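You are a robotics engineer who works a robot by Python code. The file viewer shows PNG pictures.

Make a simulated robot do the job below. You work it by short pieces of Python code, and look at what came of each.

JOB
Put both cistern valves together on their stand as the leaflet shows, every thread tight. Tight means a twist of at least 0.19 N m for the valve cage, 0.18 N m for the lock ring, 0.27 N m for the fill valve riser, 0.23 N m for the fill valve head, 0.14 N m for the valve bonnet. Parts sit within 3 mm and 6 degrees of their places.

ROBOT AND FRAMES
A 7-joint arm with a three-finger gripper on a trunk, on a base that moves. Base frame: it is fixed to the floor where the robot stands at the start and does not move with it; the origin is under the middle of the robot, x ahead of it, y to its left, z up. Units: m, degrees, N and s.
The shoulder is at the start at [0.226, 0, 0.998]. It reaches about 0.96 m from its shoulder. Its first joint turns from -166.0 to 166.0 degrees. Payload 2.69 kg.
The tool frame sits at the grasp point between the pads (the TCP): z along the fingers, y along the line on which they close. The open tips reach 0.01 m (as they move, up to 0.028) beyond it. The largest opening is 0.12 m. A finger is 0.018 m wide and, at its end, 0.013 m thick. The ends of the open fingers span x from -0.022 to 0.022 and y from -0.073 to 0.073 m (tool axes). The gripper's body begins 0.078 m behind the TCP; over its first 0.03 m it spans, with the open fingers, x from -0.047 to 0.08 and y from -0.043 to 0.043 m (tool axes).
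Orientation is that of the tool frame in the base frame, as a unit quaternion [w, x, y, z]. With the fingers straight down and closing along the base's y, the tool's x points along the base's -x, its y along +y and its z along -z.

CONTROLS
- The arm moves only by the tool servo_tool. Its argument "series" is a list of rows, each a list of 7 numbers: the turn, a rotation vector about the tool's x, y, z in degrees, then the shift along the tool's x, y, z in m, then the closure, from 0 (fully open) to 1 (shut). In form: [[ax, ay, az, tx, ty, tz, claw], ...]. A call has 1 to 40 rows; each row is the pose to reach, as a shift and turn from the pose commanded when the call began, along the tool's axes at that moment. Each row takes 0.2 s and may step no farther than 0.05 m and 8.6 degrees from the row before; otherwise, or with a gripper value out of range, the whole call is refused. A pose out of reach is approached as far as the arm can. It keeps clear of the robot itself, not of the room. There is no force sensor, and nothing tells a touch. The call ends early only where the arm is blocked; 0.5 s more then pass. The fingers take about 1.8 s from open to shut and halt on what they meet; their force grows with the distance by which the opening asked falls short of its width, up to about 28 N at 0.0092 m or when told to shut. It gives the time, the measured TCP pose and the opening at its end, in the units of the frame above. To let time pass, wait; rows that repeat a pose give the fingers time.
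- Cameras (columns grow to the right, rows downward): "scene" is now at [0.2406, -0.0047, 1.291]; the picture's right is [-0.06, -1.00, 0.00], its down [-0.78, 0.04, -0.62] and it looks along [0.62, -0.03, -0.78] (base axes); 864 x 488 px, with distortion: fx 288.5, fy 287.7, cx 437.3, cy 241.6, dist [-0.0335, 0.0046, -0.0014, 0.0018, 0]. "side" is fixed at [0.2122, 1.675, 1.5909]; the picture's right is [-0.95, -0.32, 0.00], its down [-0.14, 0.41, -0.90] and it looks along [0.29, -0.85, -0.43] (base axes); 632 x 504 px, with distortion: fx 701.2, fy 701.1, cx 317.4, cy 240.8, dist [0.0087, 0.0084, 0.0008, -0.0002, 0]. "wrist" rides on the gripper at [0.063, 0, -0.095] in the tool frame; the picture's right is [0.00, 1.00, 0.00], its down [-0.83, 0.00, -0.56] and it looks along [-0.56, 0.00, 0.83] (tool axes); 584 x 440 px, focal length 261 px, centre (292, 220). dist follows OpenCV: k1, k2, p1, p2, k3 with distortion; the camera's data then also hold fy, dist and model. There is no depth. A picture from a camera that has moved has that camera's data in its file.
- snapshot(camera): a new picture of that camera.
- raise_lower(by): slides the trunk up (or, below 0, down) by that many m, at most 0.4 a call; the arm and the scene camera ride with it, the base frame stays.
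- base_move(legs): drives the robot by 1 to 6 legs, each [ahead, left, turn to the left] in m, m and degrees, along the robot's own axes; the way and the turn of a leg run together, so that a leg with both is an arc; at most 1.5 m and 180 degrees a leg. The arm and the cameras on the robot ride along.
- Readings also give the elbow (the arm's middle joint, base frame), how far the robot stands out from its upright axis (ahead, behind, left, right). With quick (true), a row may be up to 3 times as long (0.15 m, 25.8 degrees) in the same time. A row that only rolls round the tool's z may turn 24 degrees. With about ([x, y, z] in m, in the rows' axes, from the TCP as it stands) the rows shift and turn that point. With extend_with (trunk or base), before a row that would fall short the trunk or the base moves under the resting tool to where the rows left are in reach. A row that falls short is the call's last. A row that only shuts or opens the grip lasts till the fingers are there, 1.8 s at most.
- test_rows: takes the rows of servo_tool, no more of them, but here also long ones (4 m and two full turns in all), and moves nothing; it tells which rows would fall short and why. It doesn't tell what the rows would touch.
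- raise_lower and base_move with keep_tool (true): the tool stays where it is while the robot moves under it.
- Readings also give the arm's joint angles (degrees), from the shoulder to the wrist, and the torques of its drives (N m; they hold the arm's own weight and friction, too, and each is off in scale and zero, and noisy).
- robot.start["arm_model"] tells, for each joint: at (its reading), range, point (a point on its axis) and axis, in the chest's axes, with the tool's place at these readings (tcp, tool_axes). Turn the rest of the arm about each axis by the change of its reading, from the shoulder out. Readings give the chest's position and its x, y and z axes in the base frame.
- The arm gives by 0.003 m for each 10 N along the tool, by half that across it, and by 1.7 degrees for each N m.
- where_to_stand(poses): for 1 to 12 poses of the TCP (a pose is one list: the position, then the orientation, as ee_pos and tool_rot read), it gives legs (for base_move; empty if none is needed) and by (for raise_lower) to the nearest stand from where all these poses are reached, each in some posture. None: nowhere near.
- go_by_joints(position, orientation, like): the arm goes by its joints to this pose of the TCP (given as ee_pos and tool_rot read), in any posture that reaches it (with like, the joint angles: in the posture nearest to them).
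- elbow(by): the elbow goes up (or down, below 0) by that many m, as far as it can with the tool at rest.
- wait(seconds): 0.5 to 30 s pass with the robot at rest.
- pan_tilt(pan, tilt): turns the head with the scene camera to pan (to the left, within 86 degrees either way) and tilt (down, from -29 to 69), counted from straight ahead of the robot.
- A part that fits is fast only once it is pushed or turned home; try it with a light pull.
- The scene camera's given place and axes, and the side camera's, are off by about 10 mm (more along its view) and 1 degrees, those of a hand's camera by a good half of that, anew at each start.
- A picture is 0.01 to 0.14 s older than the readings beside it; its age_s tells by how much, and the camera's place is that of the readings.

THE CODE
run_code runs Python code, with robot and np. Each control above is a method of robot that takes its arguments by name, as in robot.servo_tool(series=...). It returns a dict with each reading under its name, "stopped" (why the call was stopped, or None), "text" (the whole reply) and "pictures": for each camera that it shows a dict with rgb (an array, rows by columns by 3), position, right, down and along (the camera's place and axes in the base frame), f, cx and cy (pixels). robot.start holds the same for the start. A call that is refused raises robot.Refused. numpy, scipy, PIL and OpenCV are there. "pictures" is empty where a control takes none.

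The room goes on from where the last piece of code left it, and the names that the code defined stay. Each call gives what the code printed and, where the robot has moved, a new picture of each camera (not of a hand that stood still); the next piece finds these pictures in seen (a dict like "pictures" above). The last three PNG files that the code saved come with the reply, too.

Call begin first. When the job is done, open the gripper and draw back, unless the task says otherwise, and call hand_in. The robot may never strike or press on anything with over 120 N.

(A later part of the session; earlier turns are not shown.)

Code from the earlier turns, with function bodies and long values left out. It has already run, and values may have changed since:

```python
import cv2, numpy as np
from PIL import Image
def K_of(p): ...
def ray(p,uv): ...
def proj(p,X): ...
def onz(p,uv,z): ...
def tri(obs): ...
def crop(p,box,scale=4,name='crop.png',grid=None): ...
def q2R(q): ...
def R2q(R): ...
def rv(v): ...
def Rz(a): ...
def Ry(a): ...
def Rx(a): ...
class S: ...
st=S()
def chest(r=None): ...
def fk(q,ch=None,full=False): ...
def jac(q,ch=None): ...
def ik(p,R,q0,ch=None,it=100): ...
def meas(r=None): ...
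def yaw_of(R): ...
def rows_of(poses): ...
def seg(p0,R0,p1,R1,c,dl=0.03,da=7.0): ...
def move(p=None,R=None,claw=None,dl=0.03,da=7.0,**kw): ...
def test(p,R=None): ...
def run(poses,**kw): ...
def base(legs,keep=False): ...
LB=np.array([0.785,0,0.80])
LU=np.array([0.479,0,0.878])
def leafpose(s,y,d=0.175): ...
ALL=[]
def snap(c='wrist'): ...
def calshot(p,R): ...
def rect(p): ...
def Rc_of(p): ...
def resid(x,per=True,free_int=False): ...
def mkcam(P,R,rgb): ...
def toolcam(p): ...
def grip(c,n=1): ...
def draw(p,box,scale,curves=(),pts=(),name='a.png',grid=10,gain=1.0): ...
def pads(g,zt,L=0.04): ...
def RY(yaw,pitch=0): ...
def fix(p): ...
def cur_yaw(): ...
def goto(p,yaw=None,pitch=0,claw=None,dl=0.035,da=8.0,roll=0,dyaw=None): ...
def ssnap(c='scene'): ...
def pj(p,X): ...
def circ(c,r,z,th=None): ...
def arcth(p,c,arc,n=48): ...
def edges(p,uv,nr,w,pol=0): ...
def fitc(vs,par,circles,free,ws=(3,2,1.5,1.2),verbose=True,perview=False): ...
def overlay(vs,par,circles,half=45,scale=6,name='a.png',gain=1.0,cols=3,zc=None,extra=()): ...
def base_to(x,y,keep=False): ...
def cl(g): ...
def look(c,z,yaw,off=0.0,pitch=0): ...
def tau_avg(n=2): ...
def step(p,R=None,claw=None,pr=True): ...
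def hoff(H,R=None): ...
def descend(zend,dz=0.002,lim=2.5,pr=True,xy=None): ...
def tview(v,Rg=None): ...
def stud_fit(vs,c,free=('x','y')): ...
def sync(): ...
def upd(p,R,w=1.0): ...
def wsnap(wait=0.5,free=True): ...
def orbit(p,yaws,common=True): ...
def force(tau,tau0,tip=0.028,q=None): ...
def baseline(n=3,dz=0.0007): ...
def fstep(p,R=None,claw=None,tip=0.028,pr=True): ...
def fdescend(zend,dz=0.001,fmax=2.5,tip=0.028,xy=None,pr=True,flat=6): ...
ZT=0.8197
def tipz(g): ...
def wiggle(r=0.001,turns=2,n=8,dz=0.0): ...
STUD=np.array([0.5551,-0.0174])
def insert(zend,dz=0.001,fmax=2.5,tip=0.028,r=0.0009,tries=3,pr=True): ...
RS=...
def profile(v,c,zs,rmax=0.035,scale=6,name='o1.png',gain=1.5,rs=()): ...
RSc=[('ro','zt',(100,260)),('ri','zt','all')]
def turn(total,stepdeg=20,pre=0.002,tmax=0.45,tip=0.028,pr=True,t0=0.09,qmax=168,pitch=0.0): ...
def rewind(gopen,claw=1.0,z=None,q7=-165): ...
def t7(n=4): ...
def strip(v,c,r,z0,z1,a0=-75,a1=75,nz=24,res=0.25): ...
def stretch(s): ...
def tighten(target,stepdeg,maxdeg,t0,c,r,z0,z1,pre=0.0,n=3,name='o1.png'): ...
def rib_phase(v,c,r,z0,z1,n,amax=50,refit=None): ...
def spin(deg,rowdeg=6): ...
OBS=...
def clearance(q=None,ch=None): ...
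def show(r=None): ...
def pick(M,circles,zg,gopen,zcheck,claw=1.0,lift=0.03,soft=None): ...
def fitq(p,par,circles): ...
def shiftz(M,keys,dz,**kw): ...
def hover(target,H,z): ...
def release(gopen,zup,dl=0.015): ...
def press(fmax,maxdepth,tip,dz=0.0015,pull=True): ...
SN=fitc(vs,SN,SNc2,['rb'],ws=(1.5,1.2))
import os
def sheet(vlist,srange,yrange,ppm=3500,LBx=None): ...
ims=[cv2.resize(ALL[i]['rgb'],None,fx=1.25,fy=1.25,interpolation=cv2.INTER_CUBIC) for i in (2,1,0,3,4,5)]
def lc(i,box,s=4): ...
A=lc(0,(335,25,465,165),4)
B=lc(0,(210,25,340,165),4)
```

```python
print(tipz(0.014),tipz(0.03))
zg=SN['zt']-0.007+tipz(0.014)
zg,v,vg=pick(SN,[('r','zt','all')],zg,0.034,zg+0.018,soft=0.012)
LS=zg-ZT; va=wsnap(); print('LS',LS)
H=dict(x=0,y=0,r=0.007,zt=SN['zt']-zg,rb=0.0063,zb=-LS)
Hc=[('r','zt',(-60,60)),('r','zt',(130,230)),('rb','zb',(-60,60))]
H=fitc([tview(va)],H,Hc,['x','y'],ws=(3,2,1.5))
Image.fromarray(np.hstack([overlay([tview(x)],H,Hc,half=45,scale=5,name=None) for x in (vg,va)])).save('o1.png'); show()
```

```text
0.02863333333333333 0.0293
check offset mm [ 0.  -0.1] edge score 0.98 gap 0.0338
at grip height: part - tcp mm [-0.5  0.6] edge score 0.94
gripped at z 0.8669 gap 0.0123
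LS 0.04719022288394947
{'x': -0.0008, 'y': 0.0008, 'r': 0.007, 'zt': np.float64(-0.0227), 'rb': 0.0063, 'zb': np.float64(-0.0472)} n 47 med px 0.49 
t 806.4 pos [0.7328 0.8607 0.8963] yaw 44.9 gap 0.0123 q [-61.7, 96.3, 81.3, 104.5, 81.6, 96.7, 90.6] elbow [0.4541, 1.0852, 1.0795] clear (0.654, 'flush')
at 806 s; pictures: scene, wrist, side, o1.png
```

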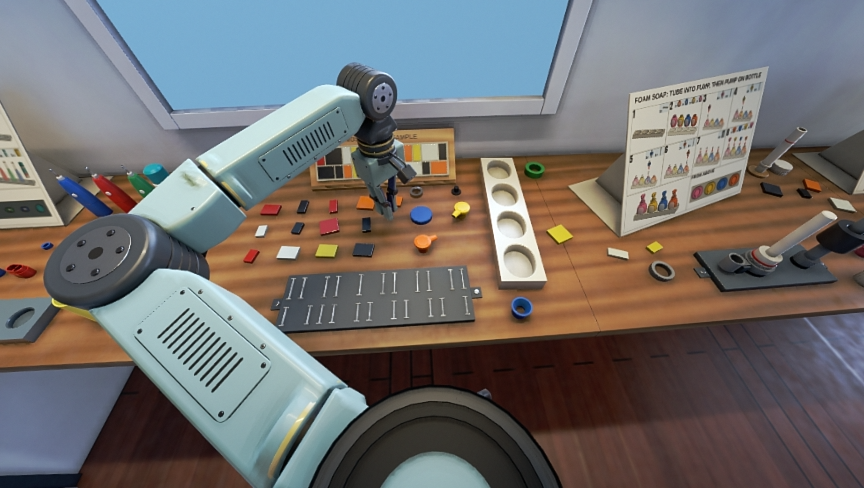

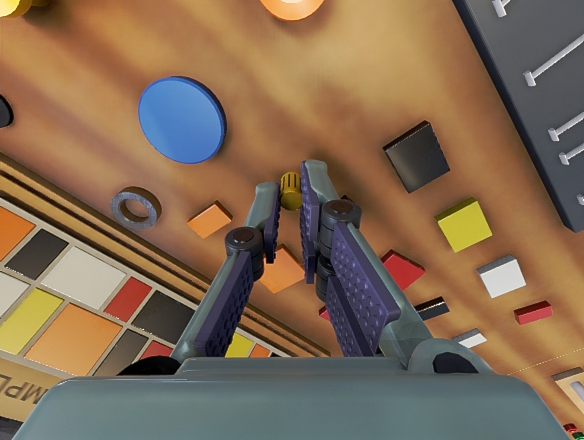

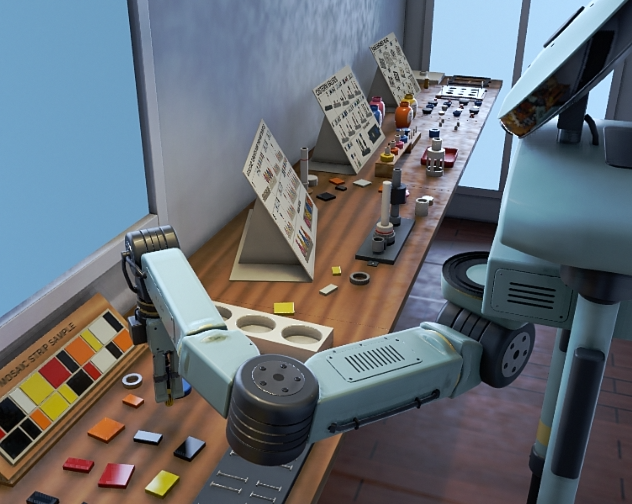

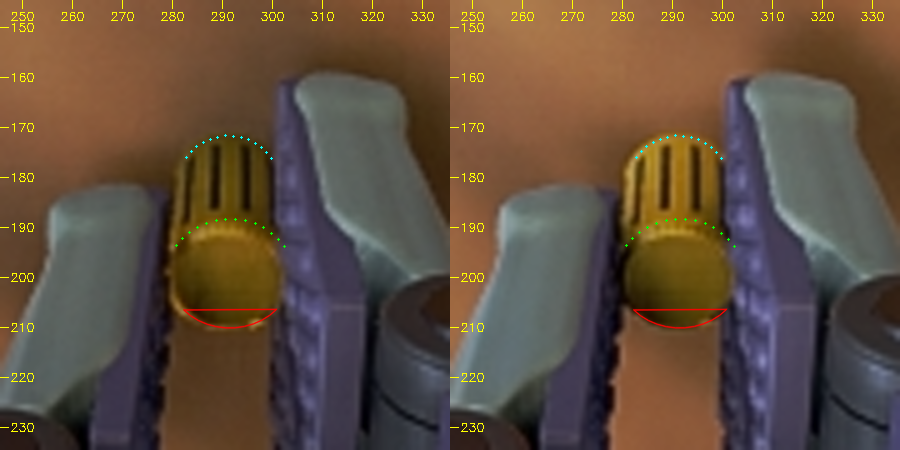

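```python
goto([0.72,0.86,1.0],45); goto([0.555,0.84,1.08],0); show()
base_to(0.02,-0.10); show()
v1=look(STUD,1.06,0,off=0.04); 
print(RS,RSc)
R1=fitc([v1],dict(RS,x=STUD[0],y=STUD[1],zt=0.986),RSc,['x','y'])
H2=fitc([tview(v1)],dict(H,r=0.0067),Hc,['x','y'],ws=(2,1.5))
Image.fromarray(np.hstack([overlay([v1],R1,RSc,half=45,scale=5,name=None,gain=1.6),overlay([tview(v1)],H2,Hc,half=45,scale=5,name=None)])).save('o1.png'); show()
```

```text
t 809.4 pos [0.5543 0.8406 1.0782] yaw 0.2 gap 0.0123 q [-78.3, 110.4, 52.7, 121.3, 51.4, 107.7, 122.9] elbow [0.3465, 1.1056, 1.1844] clear (0.653, 'flush')
base [0.036, -0.1021, 0.4] None
t 816.5 pos [ 0.5661 -0.0456  1.0783] yaw 1.1 gap 0.0123 q [-78.3, 110.4, 52.6, 121.4, 51.5, 107.8, 122.9] elbow [0.3542, 0.2189, 1.184] clear (0.17, 'flush')
{'x': 0.6041227931115221, 'y': -0.4915341448211308, 'zt': 0.9636463819014759, 'ro': 0.01096091900476568, 'ri': 0.0073143077386496665} [('ro', 'zt', (100, 260)), ('ri', 'zt', 'all')]
{'x': 0.5536, 'y': -0.0186, 'zt': 0.986, 'ro': 0.011, 'ri': 0.0073} n 66 med px 0.25 
{'x': -0.0005, 'y': 0.0007, 'r': 0.0067, 'zt': np.float64(-0.0227), 'rb': 0.0063, 'zb': np.float64(-0.0472)} n 48 med px 0.29 
t 817.8 pos [ 0.5959 -0.0157  1.0603] yaw 0.2 gap 0.0123 q [-78.7, 108.8, 57.5, 118.3, 56.8, 107.2, 129.9] elbow [0.3578, 0.2248, 1.1745] clear (0.167, 'flush')
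at 818 s; pictures: scene, wrist, side, o1.png
```

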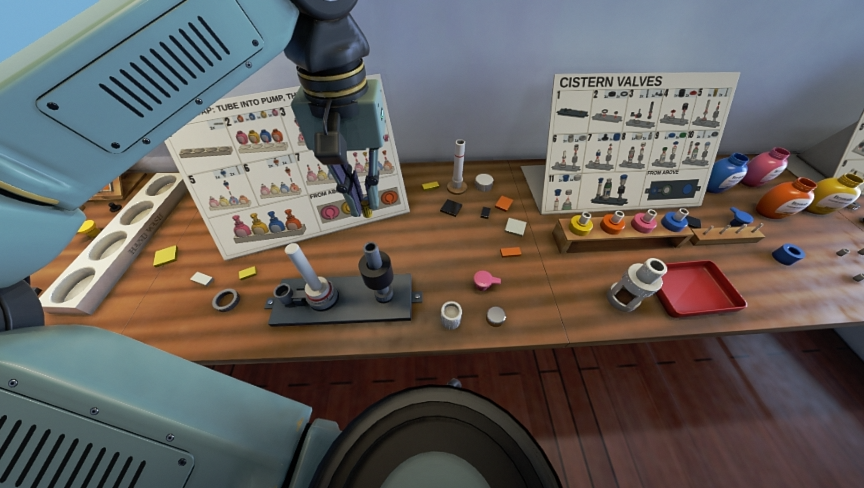

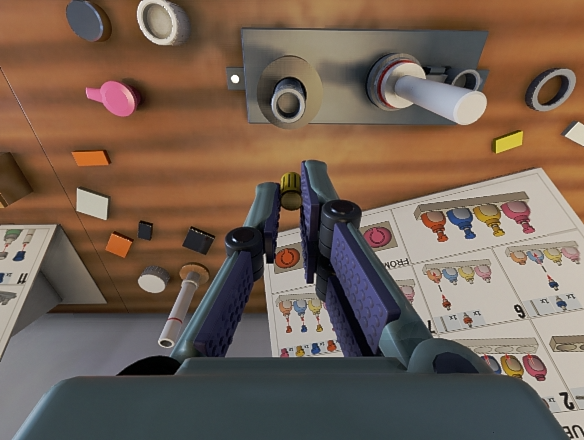

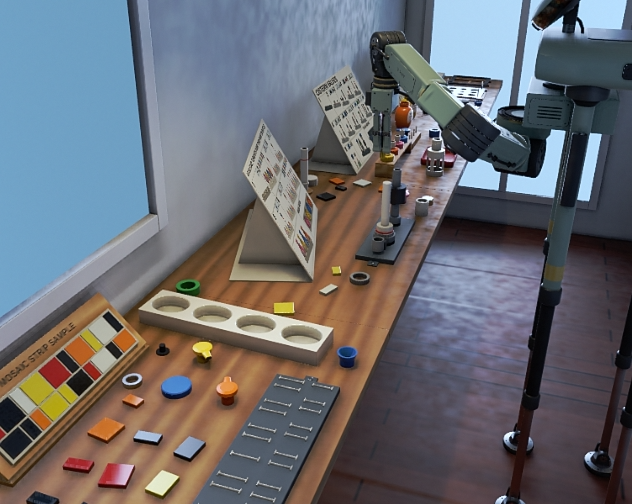

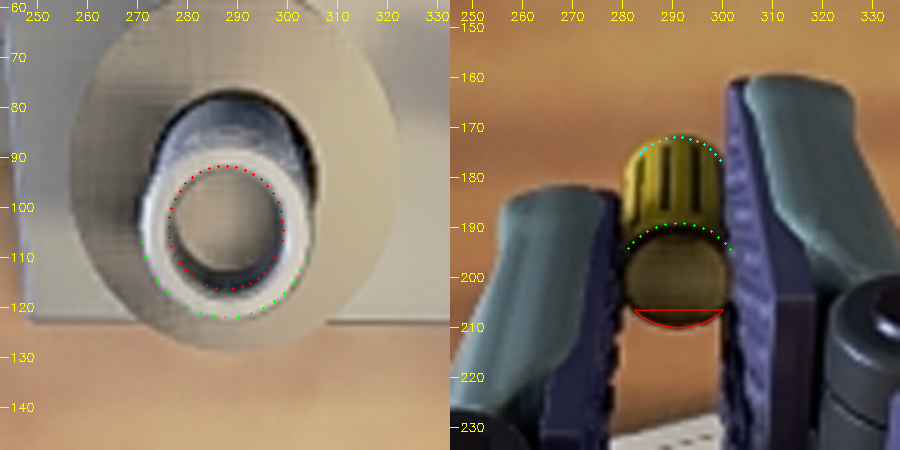

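```python
c=np.array([R1['x'],R1['y']])
v2=look(c,1.042,0,off=0.028); R2=fitc([v2],R1,RSc,['x','y'])
print('tcp',v2['tcp'][0],'cmd',st.p)
c=0.35*c+0.65*np.array([R2['x'],R2['y']])
H=dict(H2,x=-0.0004,y=0.0006)
v3=hover(c,H,0.986+LS+0.004)
overlay([v2,v3],R2,RSc,half=45,scale=5,name='o1.png',gain=1.4)
baseline(); ok=insert(0.986+LS-0.008,dz=0.001,fmax=2.5,tip=LS); print(ok)
```

```text
{'x': 0.554, 'y': -0.0181, 'zt': 0.986, 'ro': 0.011, 'ri': 0.0073} n 70 med px 0.31 
tcp [ 0.5817 -0.0178  1.0431] cmd [ 0.5816 -0.0181  1.0427]
hover: held at [ 0.5538 -0.018 ] target [ 0.5539 -0.0183]
cmd [ 0.5542 -0.0188  1.0363] z 1.0356 d [-0.3  1.2 -0.7] F [ 0.3 -0.2  0. ] rot [-0.1  0.2 -0.1] gap 0.0123 t7 0.1
cmd [ 0.5542 -0.0188  1.0353] z 1.0350 d [ 0.6 -0.3 -0.3] F [ 0.3  0.4 -0.2] rot [-0.1  0.2 -0.1] gap 0.0123 t7 0.09
cmd [ 0.5542 -0.0188  1.0343] z 1.0338 d [-1.  -0.6 -0.5] F [-0.2 -0.1  1.5] rot [-0.1  0.2 -0.1] gap 0.0123 t7 0.06
cmd [ 0.5542 -0.0188  1.0333] z 1.0333 d [-1.  -0.6  0. ] F [0.5 0.2 1.2] rot [-0.1  0.2 -0. ] gap 0.0123 t7 0.09
cmd [ 0.5542 -0.0188  1.0323] z 1.0333 d [-1.  -0.5  1. ] F [0.3 0.3 2.8] rot [-0.1  0.2 -0. ] gap 0.0123 t7 0.09
force stop at z 1.0333 [0.3 0.3 2.8]
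after wiggle: z 1.0328 d [-0.  -0.2  0.5] F [1.6 0.8 0.2]
cmd [ 0.5542 -0.0188  1.0313] z 1.0328 d [-0.  -0.2  1.5] F [ 0.8 -0.   2.8] rot [ 0.1 -0.2 -0. ] gap 0.0123 t7 0.13
force stop at z 1.0328 [ 0.8 -0.   2.8]
after wiggle: z 1.0327 d [ 0.5 -0.1  1.4] F [0.7 1.7 2.5]
after wiggle: z 1.0322 d [-0.3  1.   0.9] F [ 0.7  0.6 -0.5]
cmd [ 0.5542 -0.0188  1.0303] z 1.0297 d [ 0.2  0.9 -0.6] F [0.2 0.3 0.1] rot [ 0.1 -0.1 -0. ] gap 0.0123 t7 0.07
cmd [ 0.5542 -0.0188  1.0293] z 1.0297 d [0.2 0.9 0.4] F [ 0.5  0.2 -0.2] rot [ 0.1 -0.1 -0. ] gap 0.0123 t7 0.1
cmd [ 0.5542 -0.0188  1.0283] z 1.0287 d [-0.3  0.2  0.4] F [0.4 0.2 0.6] rot [ 0.1 -0.1 -0. ] gap 0.0123 t7 0.08
cmd [ 0.5542 -0.0188  1.0273] z 1.0278 d [ 1.2 -0.   0.5] F [1.  2.2 0.8] rot [ 0.2 -0.1 -0. ] gap 0.0123 t7 0.08
cmd [ 0.5542 -0.0188  1.0263] z 1.0262 d [-0.2  0.1 -0.1] F [0.7 1.6 1.9] rot [ 0.2 -0.1 -0. ] gap 0.0123 t7 0.08
cmd [ 0.5542 -0.0188  1.0253] z 1.0262 d [-0.2  0.2  0.9] F [0.8 1.2 0.3] rot [ 0.2 -0.1 -0. ] gap 0.0123 t7 0.1
cmd [ 0.5542 -0.0188  1.0252] z 1.0237 d [ 0.3  0.2 -1.5] F [0.4 0.8 0.9] rot [ 0.2 -0.1 -0. ] gap 0.0123 t7 0.13
True
at 841 s; pictures: scene, wrist, side, o1.png
```

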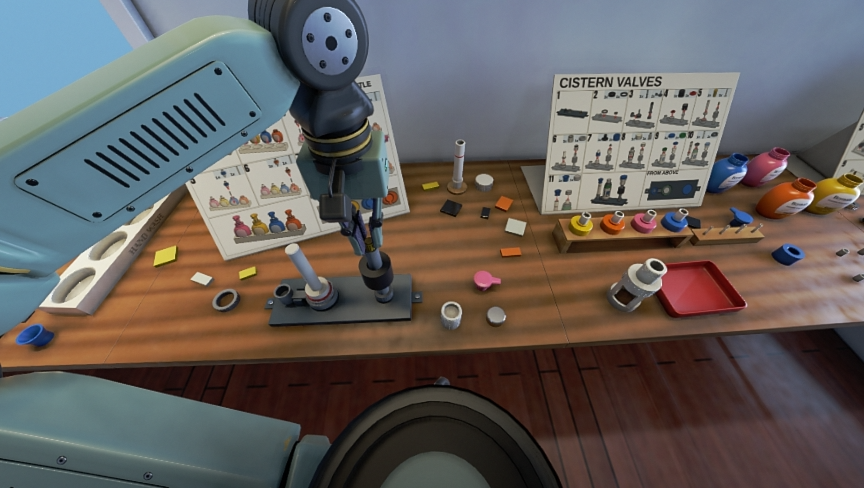

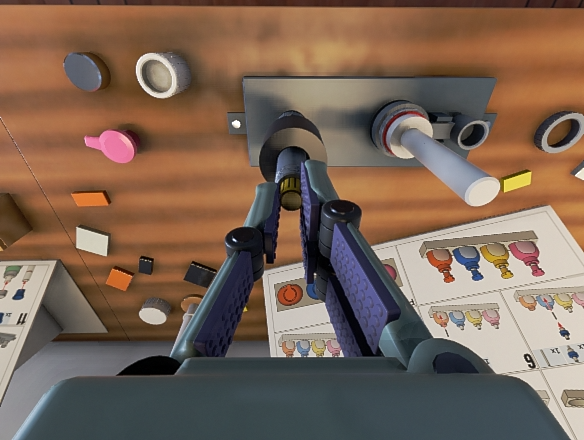

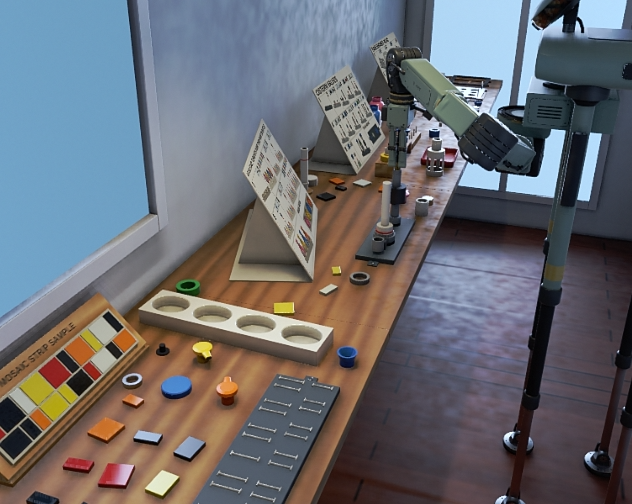

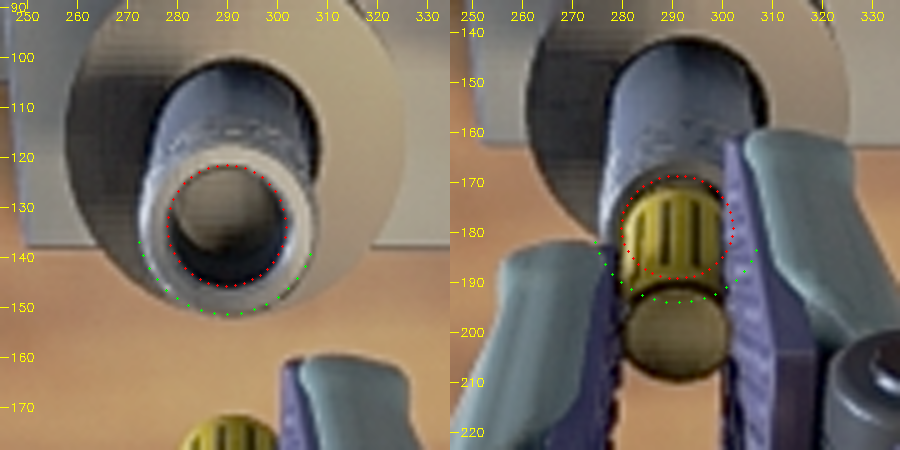

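```python
ok=fdescend(1.0135,dz=0.001,fmax=4,tip=LS); print(ok); v=wsnap(0,False)
overlay([tview(v)],H,Hc,half=45,scale=7,name='o1.png',gain=1.4); None
```

```text
cmd [ 0.5542 -0.0188  1.0242] z 1.0237 d [ 0.3  0.2 -0.5] F [ 0.6  0.5 -0.4] rot [ 0.1 -0.1 -0. ] gap 0.0123 t7 0.1
cmd [ 0.5542 -0.0188  1.0232] z 1.0223 d [-0.3  0.6 -0.9] F [2.2 1.4 0.4] rot [ 0.2 -0.2 -0. ] gap 0.0123 t7 0.1
cmd [ 0.5542 -0.0188  1.0222] z 1.0226 d [0.1 1.5 0.4] F [1.2 0.9 0.6] rot [ 0.2 -0.1 -0. ] gap 0.0123 t7 0.12
cmd [ 0.5542 -0.0188  1.0212] z 1.0225 d [0.1 1.5 1.3] F [1.1 0.6 0.3] rot [ 0.1 -0.1 -0. ] gap 0.0123 t7 0.09
cmd [ 0.5542 -0.0188  1.0202] z 1.0220 d [-1.   0.7  1.8] F [3.  0.2 1. ] rot [ 0.1 -0.3 -0. ] gap 0.0123 t7 0.12
cmd [ 0.5542 -0.0188  1.0192] z 1.0202 d [0.7 1.7 1. ] F [1.9 1.8 0.8] rot [ 0.2 -0.2 -0. ] gap 0.0123 t7 0.07
cmd [ 0.5542 -0.0188  1.0182] z 1.0201 d [0.7 1.7 1.9] F [2.5 1.3 0.8] rot [ 0.2 -0.3 -0. ] gap 0.0123 t7 0.11
cmd [ 0.5542 -0.0188  1.0172] z 1.0186 d [1.3 0.8 1.4] F [1.  0.5 1.2] rot [ 0.1 -0.1 -0. ] gap 0.0123 t7 0.09
cmd [ 0.5542 -0.0188  1.0162] z 1.0186 d [1.3 0.7 2.4] F [3.2 2.3 3.7] rot [ 0.2 -0.1  0.1] gap 0.0123 t7 0.06
cmd [ 0.5542 -0.0188  1.0152] z 1.0186 d [1.3 0.8 3.4] F [1.4 0.7 6.2] rot [ 0.1 -0.1  0.1] gap 0.0123 t7 0.14
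force stop at z 1.0186 [1.4 0.7 6.2]
False
at 845 s; pictures: scene, wrist, side, o1.png
```

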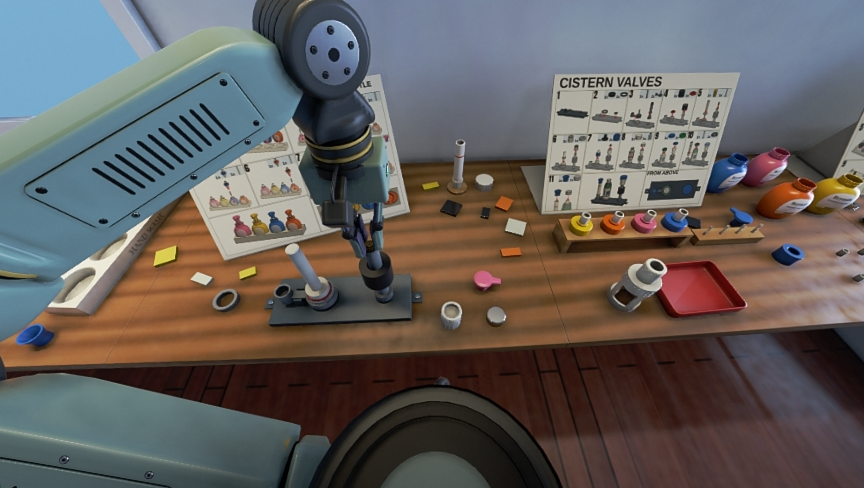

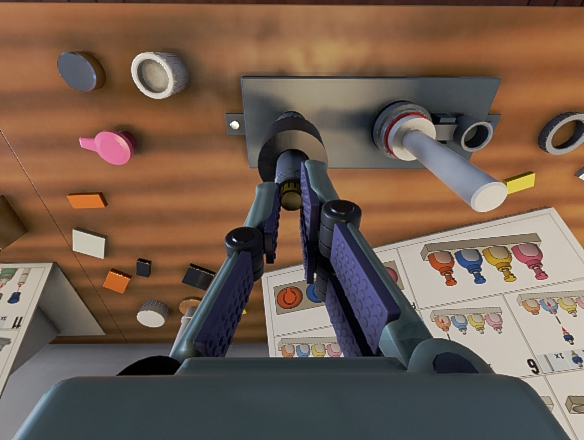

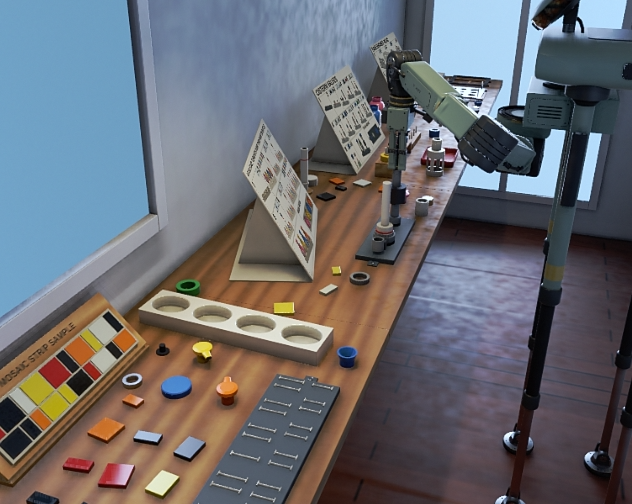

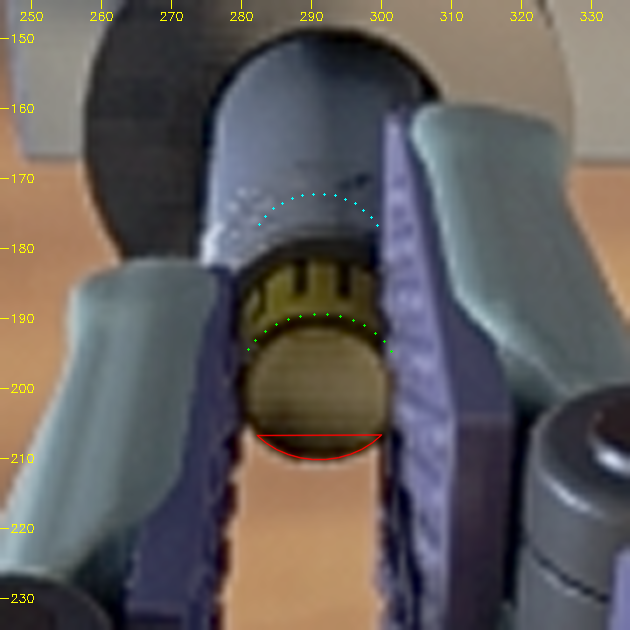

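```python
zs=press(13,0.011,LS)
release(0.034,1.07); 
vv=look(c,1.06,0,off=0.0)
ST=dict(x=c[0],y=c[1],r=0.0068,zt=zs-LS+0.0243)
ST=fitc([vv],ST,[('r','zt','all')],['x','y']); overlay([vv],ST,[('r','zt','all')],half=45,scale=7,name='o1.png',gain=1.4); OBS['fill']=(STUD,0.03,0.996)
```

```text
cmd [ 0.5542 -0.0188  1.0137] z 1.0186 d [1.2 0.7 4.9] F [3.1 3.3 7.7] rot [ 0.1 -0.2  0.1] gap 0.0123 t7 0.05
cmd [ 0.5542 -0.0188  1.0122] z 1.0185 d [1.2 0.7 6.3] F [ 3.3  3.8 12.1] rot [ 0.1 -0.4 -0. ] gap 0.0123 t7 0.05
cmd [ 0.5542 -0.0188  1.0107] z 1.0182 d [1.6 1.  7.5] F [ 3.3  3.7 13.6] rot [ 0.1 -0.4 -0. ] gap 0.0123 t7 0.08
force stop at z 1.0182 [ 3.3  3.7 13.6]
moved 0.4 mm; part bottom z 0.9710
cmd [ 0.5542 -0.0188  1.0197] z 1.0196 d [ 0.5 -0.6 -0.1] F [ 3.9  2.7 -1.7] rot [ 0.1 -0.3  0.1] gap 0.0123 t7 0.11
cmd [ 0.5542 -0.0188  1.0212] z 1.0202 d [ 0.4 -0.2 -1. ] F [ 4.2  2.4 -1.5] rot [ 0.1 -0.3  0.1] gap 0.0123 t7 0.09
cmd [ 0.5542 -0.0188  1.0172] z 1.0184 d [0.3 0.9 1.2] F [ 3.8  1.2 -0.1] rot [ 0.  -0.3 -0. ] gap 0.0123 t7 0.1
cmd [ 0.5542 -0.0188  1.0182] z 1.0188 d [0.3 1.  0.6] F [ 3.6  0.1 -1.2] rot [ 0.  -0.2 -0. ] gap 0.0123 t7 0.1
{'x': 0.5552, 'y': -0.0167, 'r': 0.0068, 'zt': np.float64(0.9953)} n 42 med px 0.27
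at 853 s; pictures: scene, wrist, side, o1.png
```

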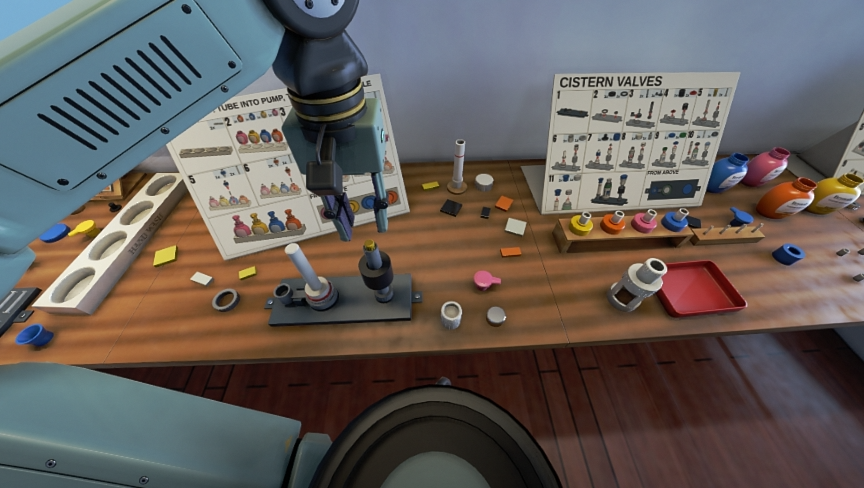

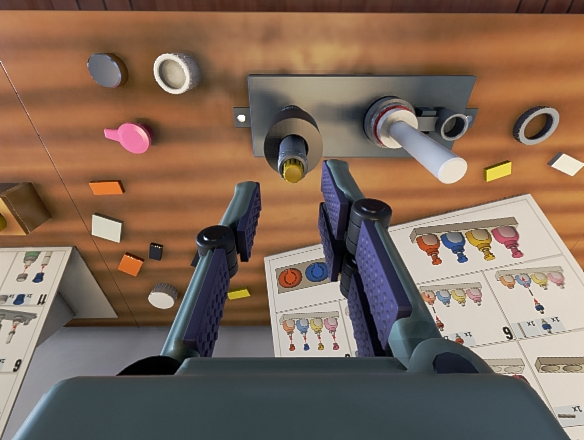

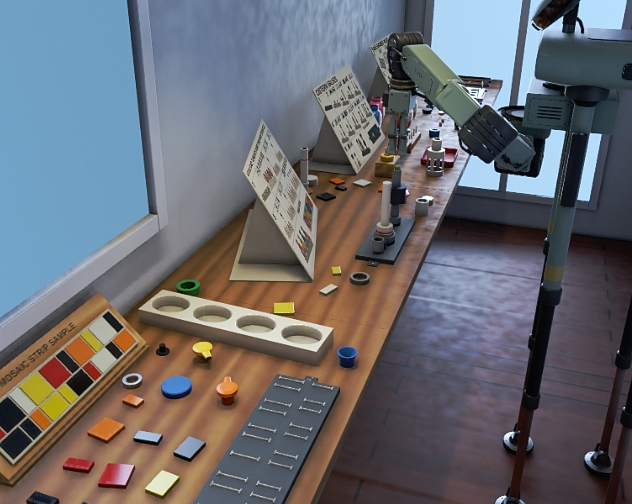

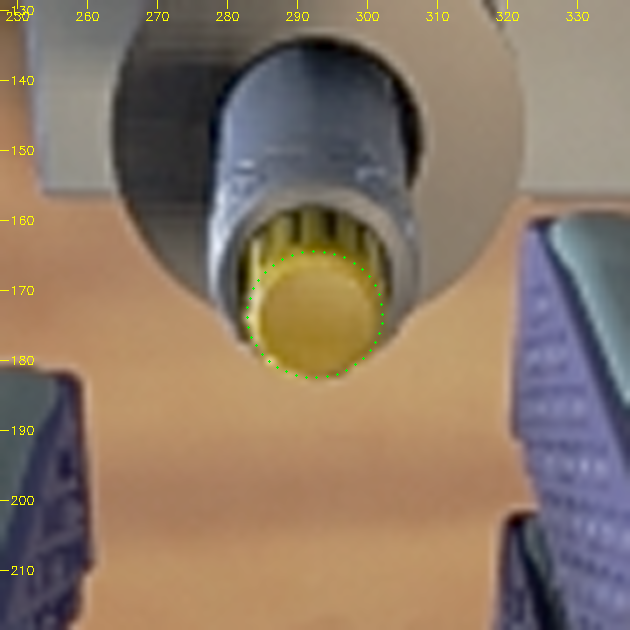

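```python
goto([0.53,-0.06,1.08],0,claw=cl(0.06))
base_to(0.02,-0.285); show()
goto([0.50,-0.135,1.03],0); show()
v=wsnap(); crop(v,(230,90,350,210),5,'o2.png',10)
goto([0.50,-0.135,0.95],0); show()
vs=orbit([0.50,-0.135,0.925],[0,90,180]); show()
Image.fromarray(np.hstack([crop(v,(240,110,340,220),4,None,10) for v in vs])).save('o1.png')
```

```text
base [0.0219, -0.2842, -0.1] None
t 856.4 pos [ 0.5145 -0.2462  1.0813] yaw -0.3 gap 0.0605 q [-82.3, 112.8, 48.8, 126.3, 46.0, 105.2, 121.6] elbow [0.3172, 0.0293, 1.1968] clear (0.204, 'fill')
t 857.6 pos [ 0.4992 -0.1345  1.0295] yaw 0.1 gap 0.0605 q [-99.7, 104.5, 54.9, 129.2, 55.1, 105.6, 140.9] elbow [0.2144, 0.0572, 1.1459] clear (0.207, 'fill')
t 859.7 pos [ 0.498  -0.1337  0.9508] yaw 0.1 gap 0.0605 q [-103.0, 102.8, 66.1, 136.9, 63.6, 96.1, 141.9] elbow [0.1995, 0.0612, 1.1328] clear (0.154, 'fill')
t 867.3 pos [ 0.5    -0.1362  0.9253] yaw 179.9 gap 0.0605 q [-105.3, 108.4, 72.0, 138.8, 64.7, 87.5, -35.6] elbow [0.1901, 0.0517, 1.1618] clear (0.136, 'fill')
at 867 s; pictures: scene, wrist, side, o2.png, o1.png
```

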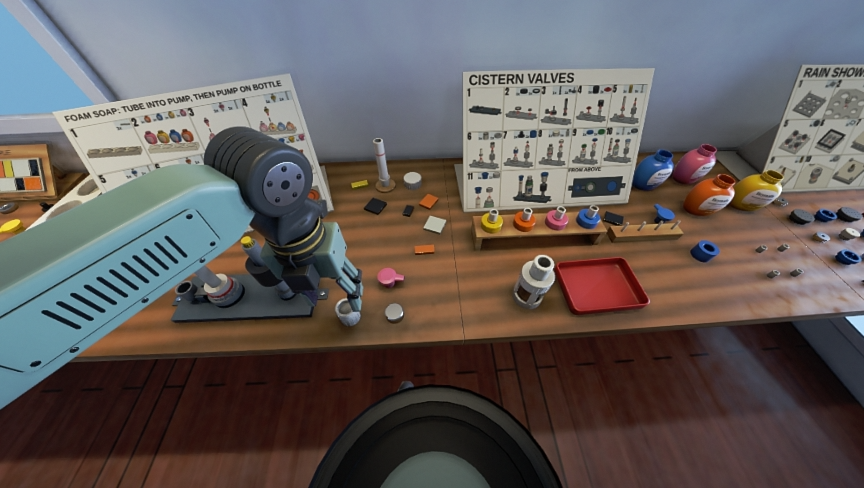

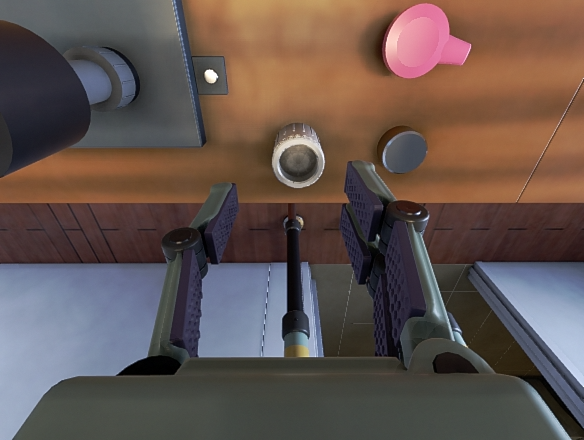

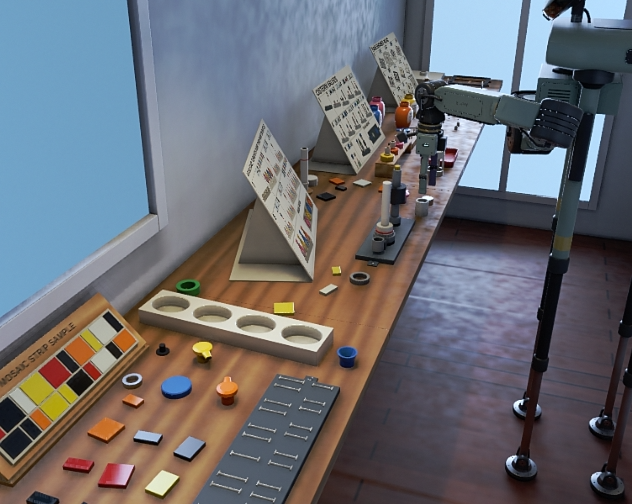

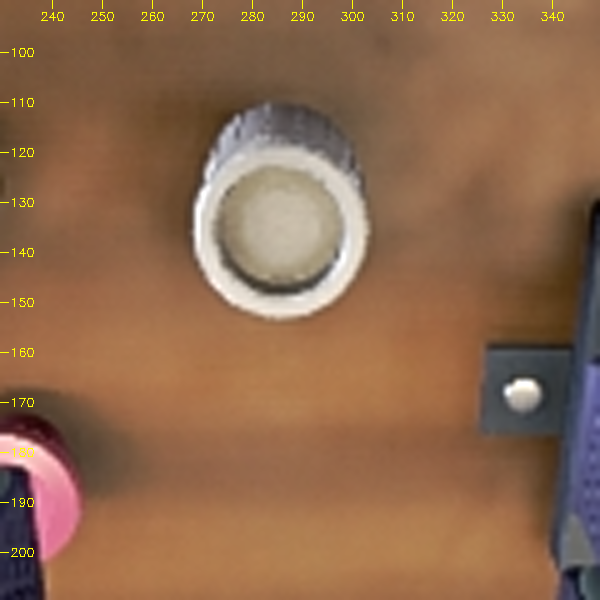

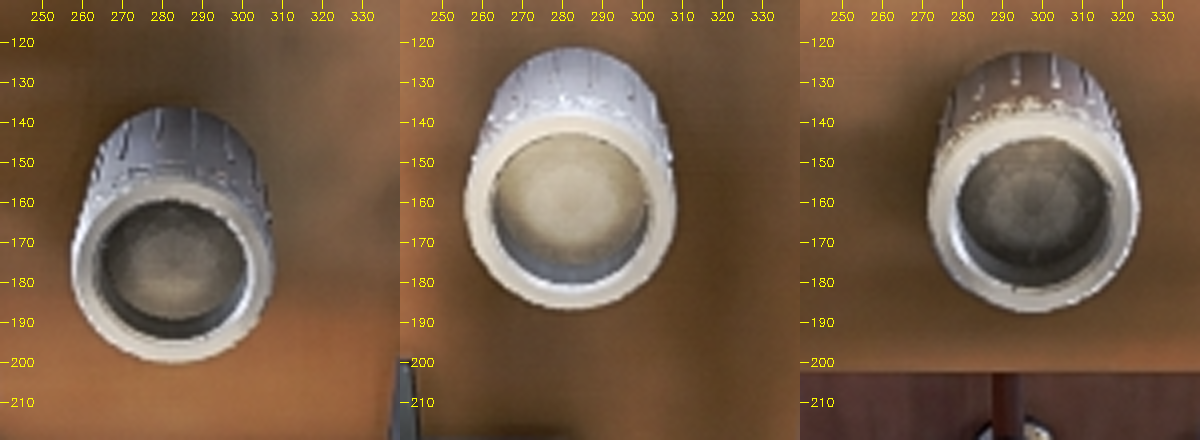

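```python
X,e=tri([(vs[0],(282.7,177)),(vs[1],(282,162.5)),(vs[2],(297.8,162.5))]);print(X,e)
HD=dict(x=X[0],y=X[1],ro=0.018,ri=0.0132,zt=X[2],rb=0.018)
HDc=[('ro','zt',(95,265)),('ri','zt',(-70,70)),('rb',ZT,(-70,70))]
HD=fitc(vs,HD,HDc,['x','y','ro','ri','zt','rb'],ws=(2,1.5,1.2),perview=True)
overlay(vs,HD,HDc,half=45,scale=5,name='o1.png')
ims=[profile(v,(HD['x'],HD['y']),(0.78,0.87),rmax=0.025,scale=7,name=None,gain=1) for v in vs]
Image.fromarray(np.hstack(ims)).save('o2.png')
```

```text
[ 0.5049 -0.1406  0.8586] [array([-0.3, -0. ]), array([0. , 0.1]), array([-0.2, -0.1])]
{'x': 0.5048, 'y': -0.1409, 'ro': 0.0178, 'ri': 0.0138, 'zt': 0.8615, 'rb': 0.0178} n 190 med px 0.19 [[-0.0, 0.3, -0.5], [-0.1, -0.8, 0.7], [0.1, -0.0, -0.1]]
at 867 s; pictures: o1.png, o2.png
```

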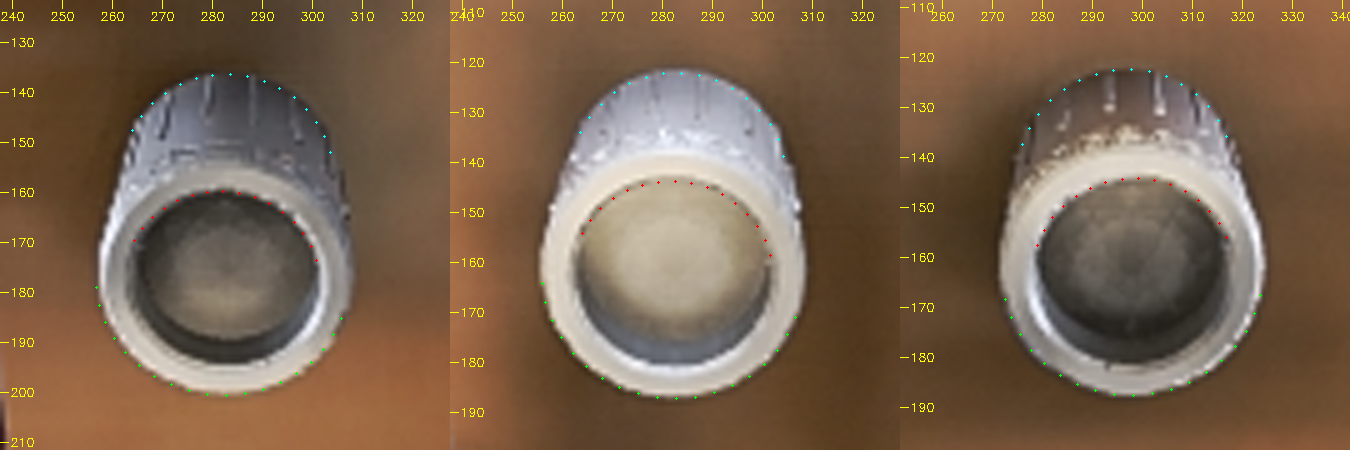

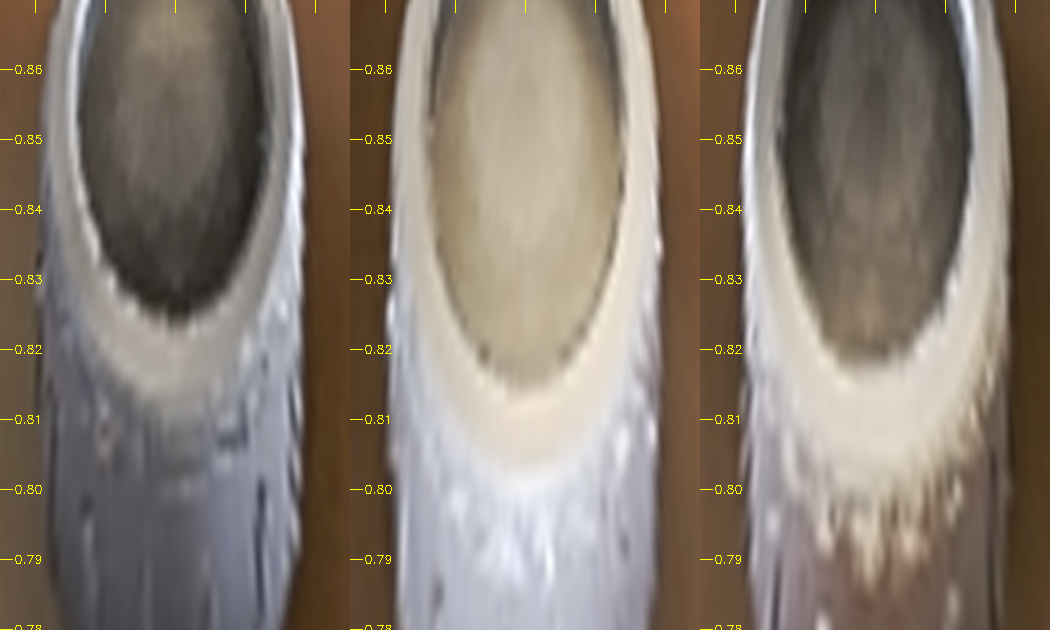

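```python
HD['zt']=0.8605
goto([HD['x'],HD['y'],0.925],90)
zg=ZT+0.009+tipz(0.036)
zg,v,vg=pick(HD,HDc,zg,0.056,0.90,soft=0.034)
LS=zg-ZT; va=wsnap(); print('LS',LS)
Hc=[('ro','zt',(140,220)),('ri','zt',(-70,70)),('rb','zb',(-55,55))]
H=dict(HD,x=0,y=0,zt=HD['zt']-zg,zb=-LS)
Hg=fitc([tview(vg)],H,Hc,['x','y'],ws=(3,2,1.5))
H=fitc([tview(va)],H,Hc,['x','y'],ws=(3,2,1.5))
Image.fromarray(np.hstack([overlay([tview(x)],H,Hc,half=60,scale=5,name=None) for x in (vg,va)])).save('o1.png'); show()
```

```text
check offset mm [-0.   0.1] edge score 1.00 gap 0.0565
at grip height: part - tcp mm [ 0.5 -0.8] edge score 0.98
gripped at z 0.8582 gap 0.0355
LS 0.038543028697491044
{'x': 0.0003, 'y': -0.0003, 'ro': 0.0178, 'ri': 0.0138, 'zt': np.float64(0.0023), 'rb': 0.0178, 'zb': np.float64(-0.0385)} n 45 med px 0.29 
{'x': 0.0003, 'y': -0.0004, 'ro': 0.0178, 'ri': 0.0138, 'zt': np.float64(0.0023), 'rb': 0.0178, 'zb': np.float64(-0.0385)} n 45 med px 0.30 
t 879.0 pos [ 0.5052 -0.1401  0.8866] yaw 89.7 gap 0.0355 q [-99.8, 94.5, 74.8, 141.0, 75.5, 96.0, 47.7] elbow [0.2164, 0.0757, 1.0745] clear (0.101, 'fill')
at 879 s; pictures: scene, wrist, side, o1.png
```

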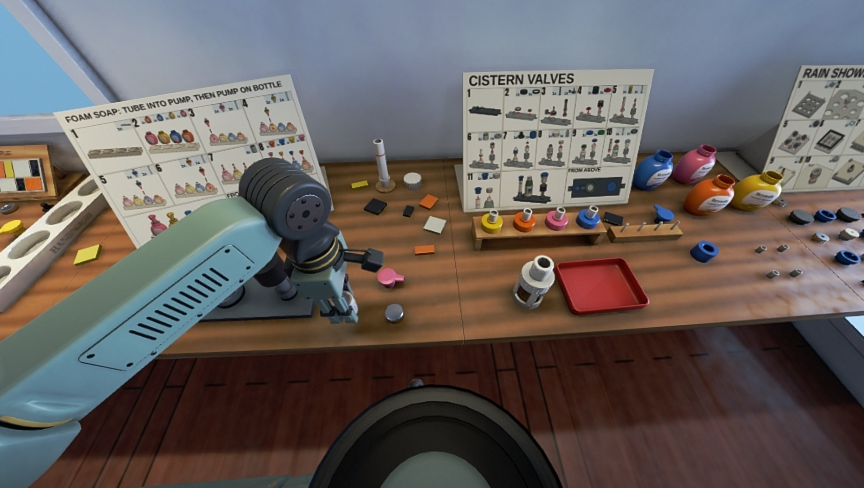

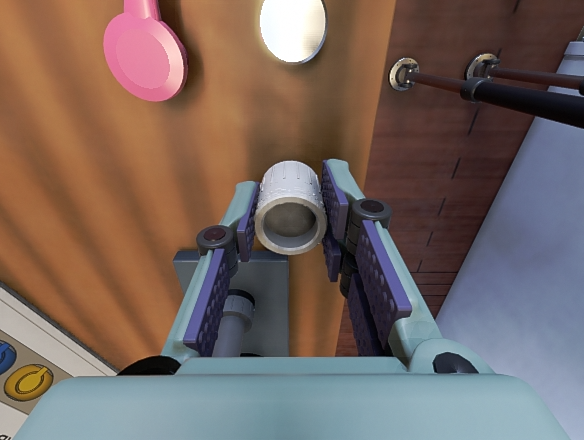

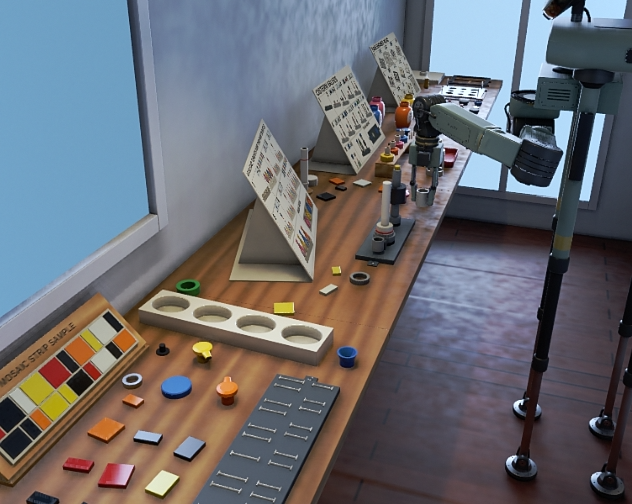

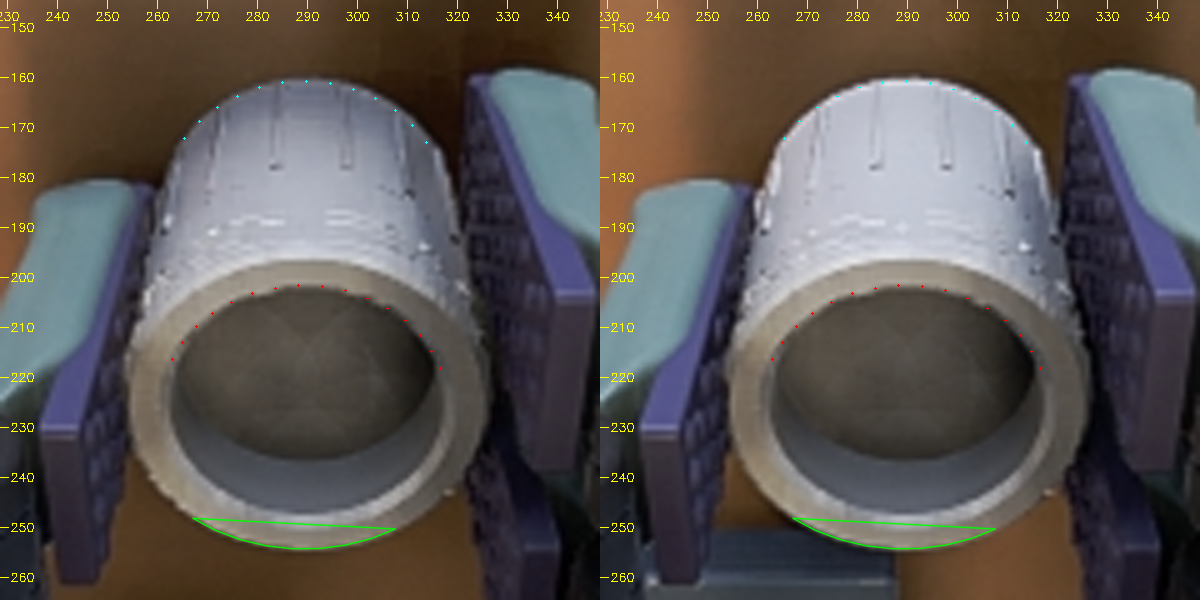

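```python
move([0.505,-0.14,1.07]); goto(st.p,dyaw=150); show()
STc=[('r','zt','all'),(0.011,0.986,(-75,75))]
v1=look(STUD,1.058,270,off=0.045); show()
S1=fitc([v1],dict(ST,x=STUD[0],y=STUD[1]),STc,['x','y'])
v2=look(STUD,1.052,310,off=0.036); show()
S2=fitc([v2],S1,STc,['x','y'])
Image.fromarray(np.hstack([overlay([v1],S1,STc,half=45,scale=6,name=None,gain=1.3),overlay([v2],S2,STc,half=45,scale=6,name=None,gain=1.3)])).save('o1.png')
```

```text
t 885.2 pos [ 0.5051 -0.1412  1.0701] yaw -120.2 gap 0.0355 q [-100.9, 112.2, 53.0, 124.1, 49.7, 104.4, -95.9] elbow [0.211, 0.0366, 1.1936] clear (0.247, 'fill')
t 886.9 pos [ 0.5561 -0.0603  1.056 ] yaw -90.0 gap 0.0355 q [-98.5, 111.2, 62.7, 112.6, 59.2, 104.9, -113.3] elbow [0.2287, 0.0478, 1.1807] clear (0.215, 'fill')
{'x': 0.5559, 'y': -0.0182, 'r': 0.0068, 'zt': np.float64(0.9953)} n 61 med px 0.31 
t 888.9 pos [ 0.5794 -0.0436  1.0527] yaw -50.0 gap 0.0355 q [-95.9, 111.5, 66.2, 108.0, 61.3, 104.1, -150.4] elbow [0.2444, 0.0475, 1.1835] clear (0.207, 'fill')
{'x': 0.5557, 'y': -0.0181, 'r': 0.0068, 'zt': np.float64(0.9953)} n 59 med px 0.40
at 889 s; pictures: scene, wrist, side, o1.png
```

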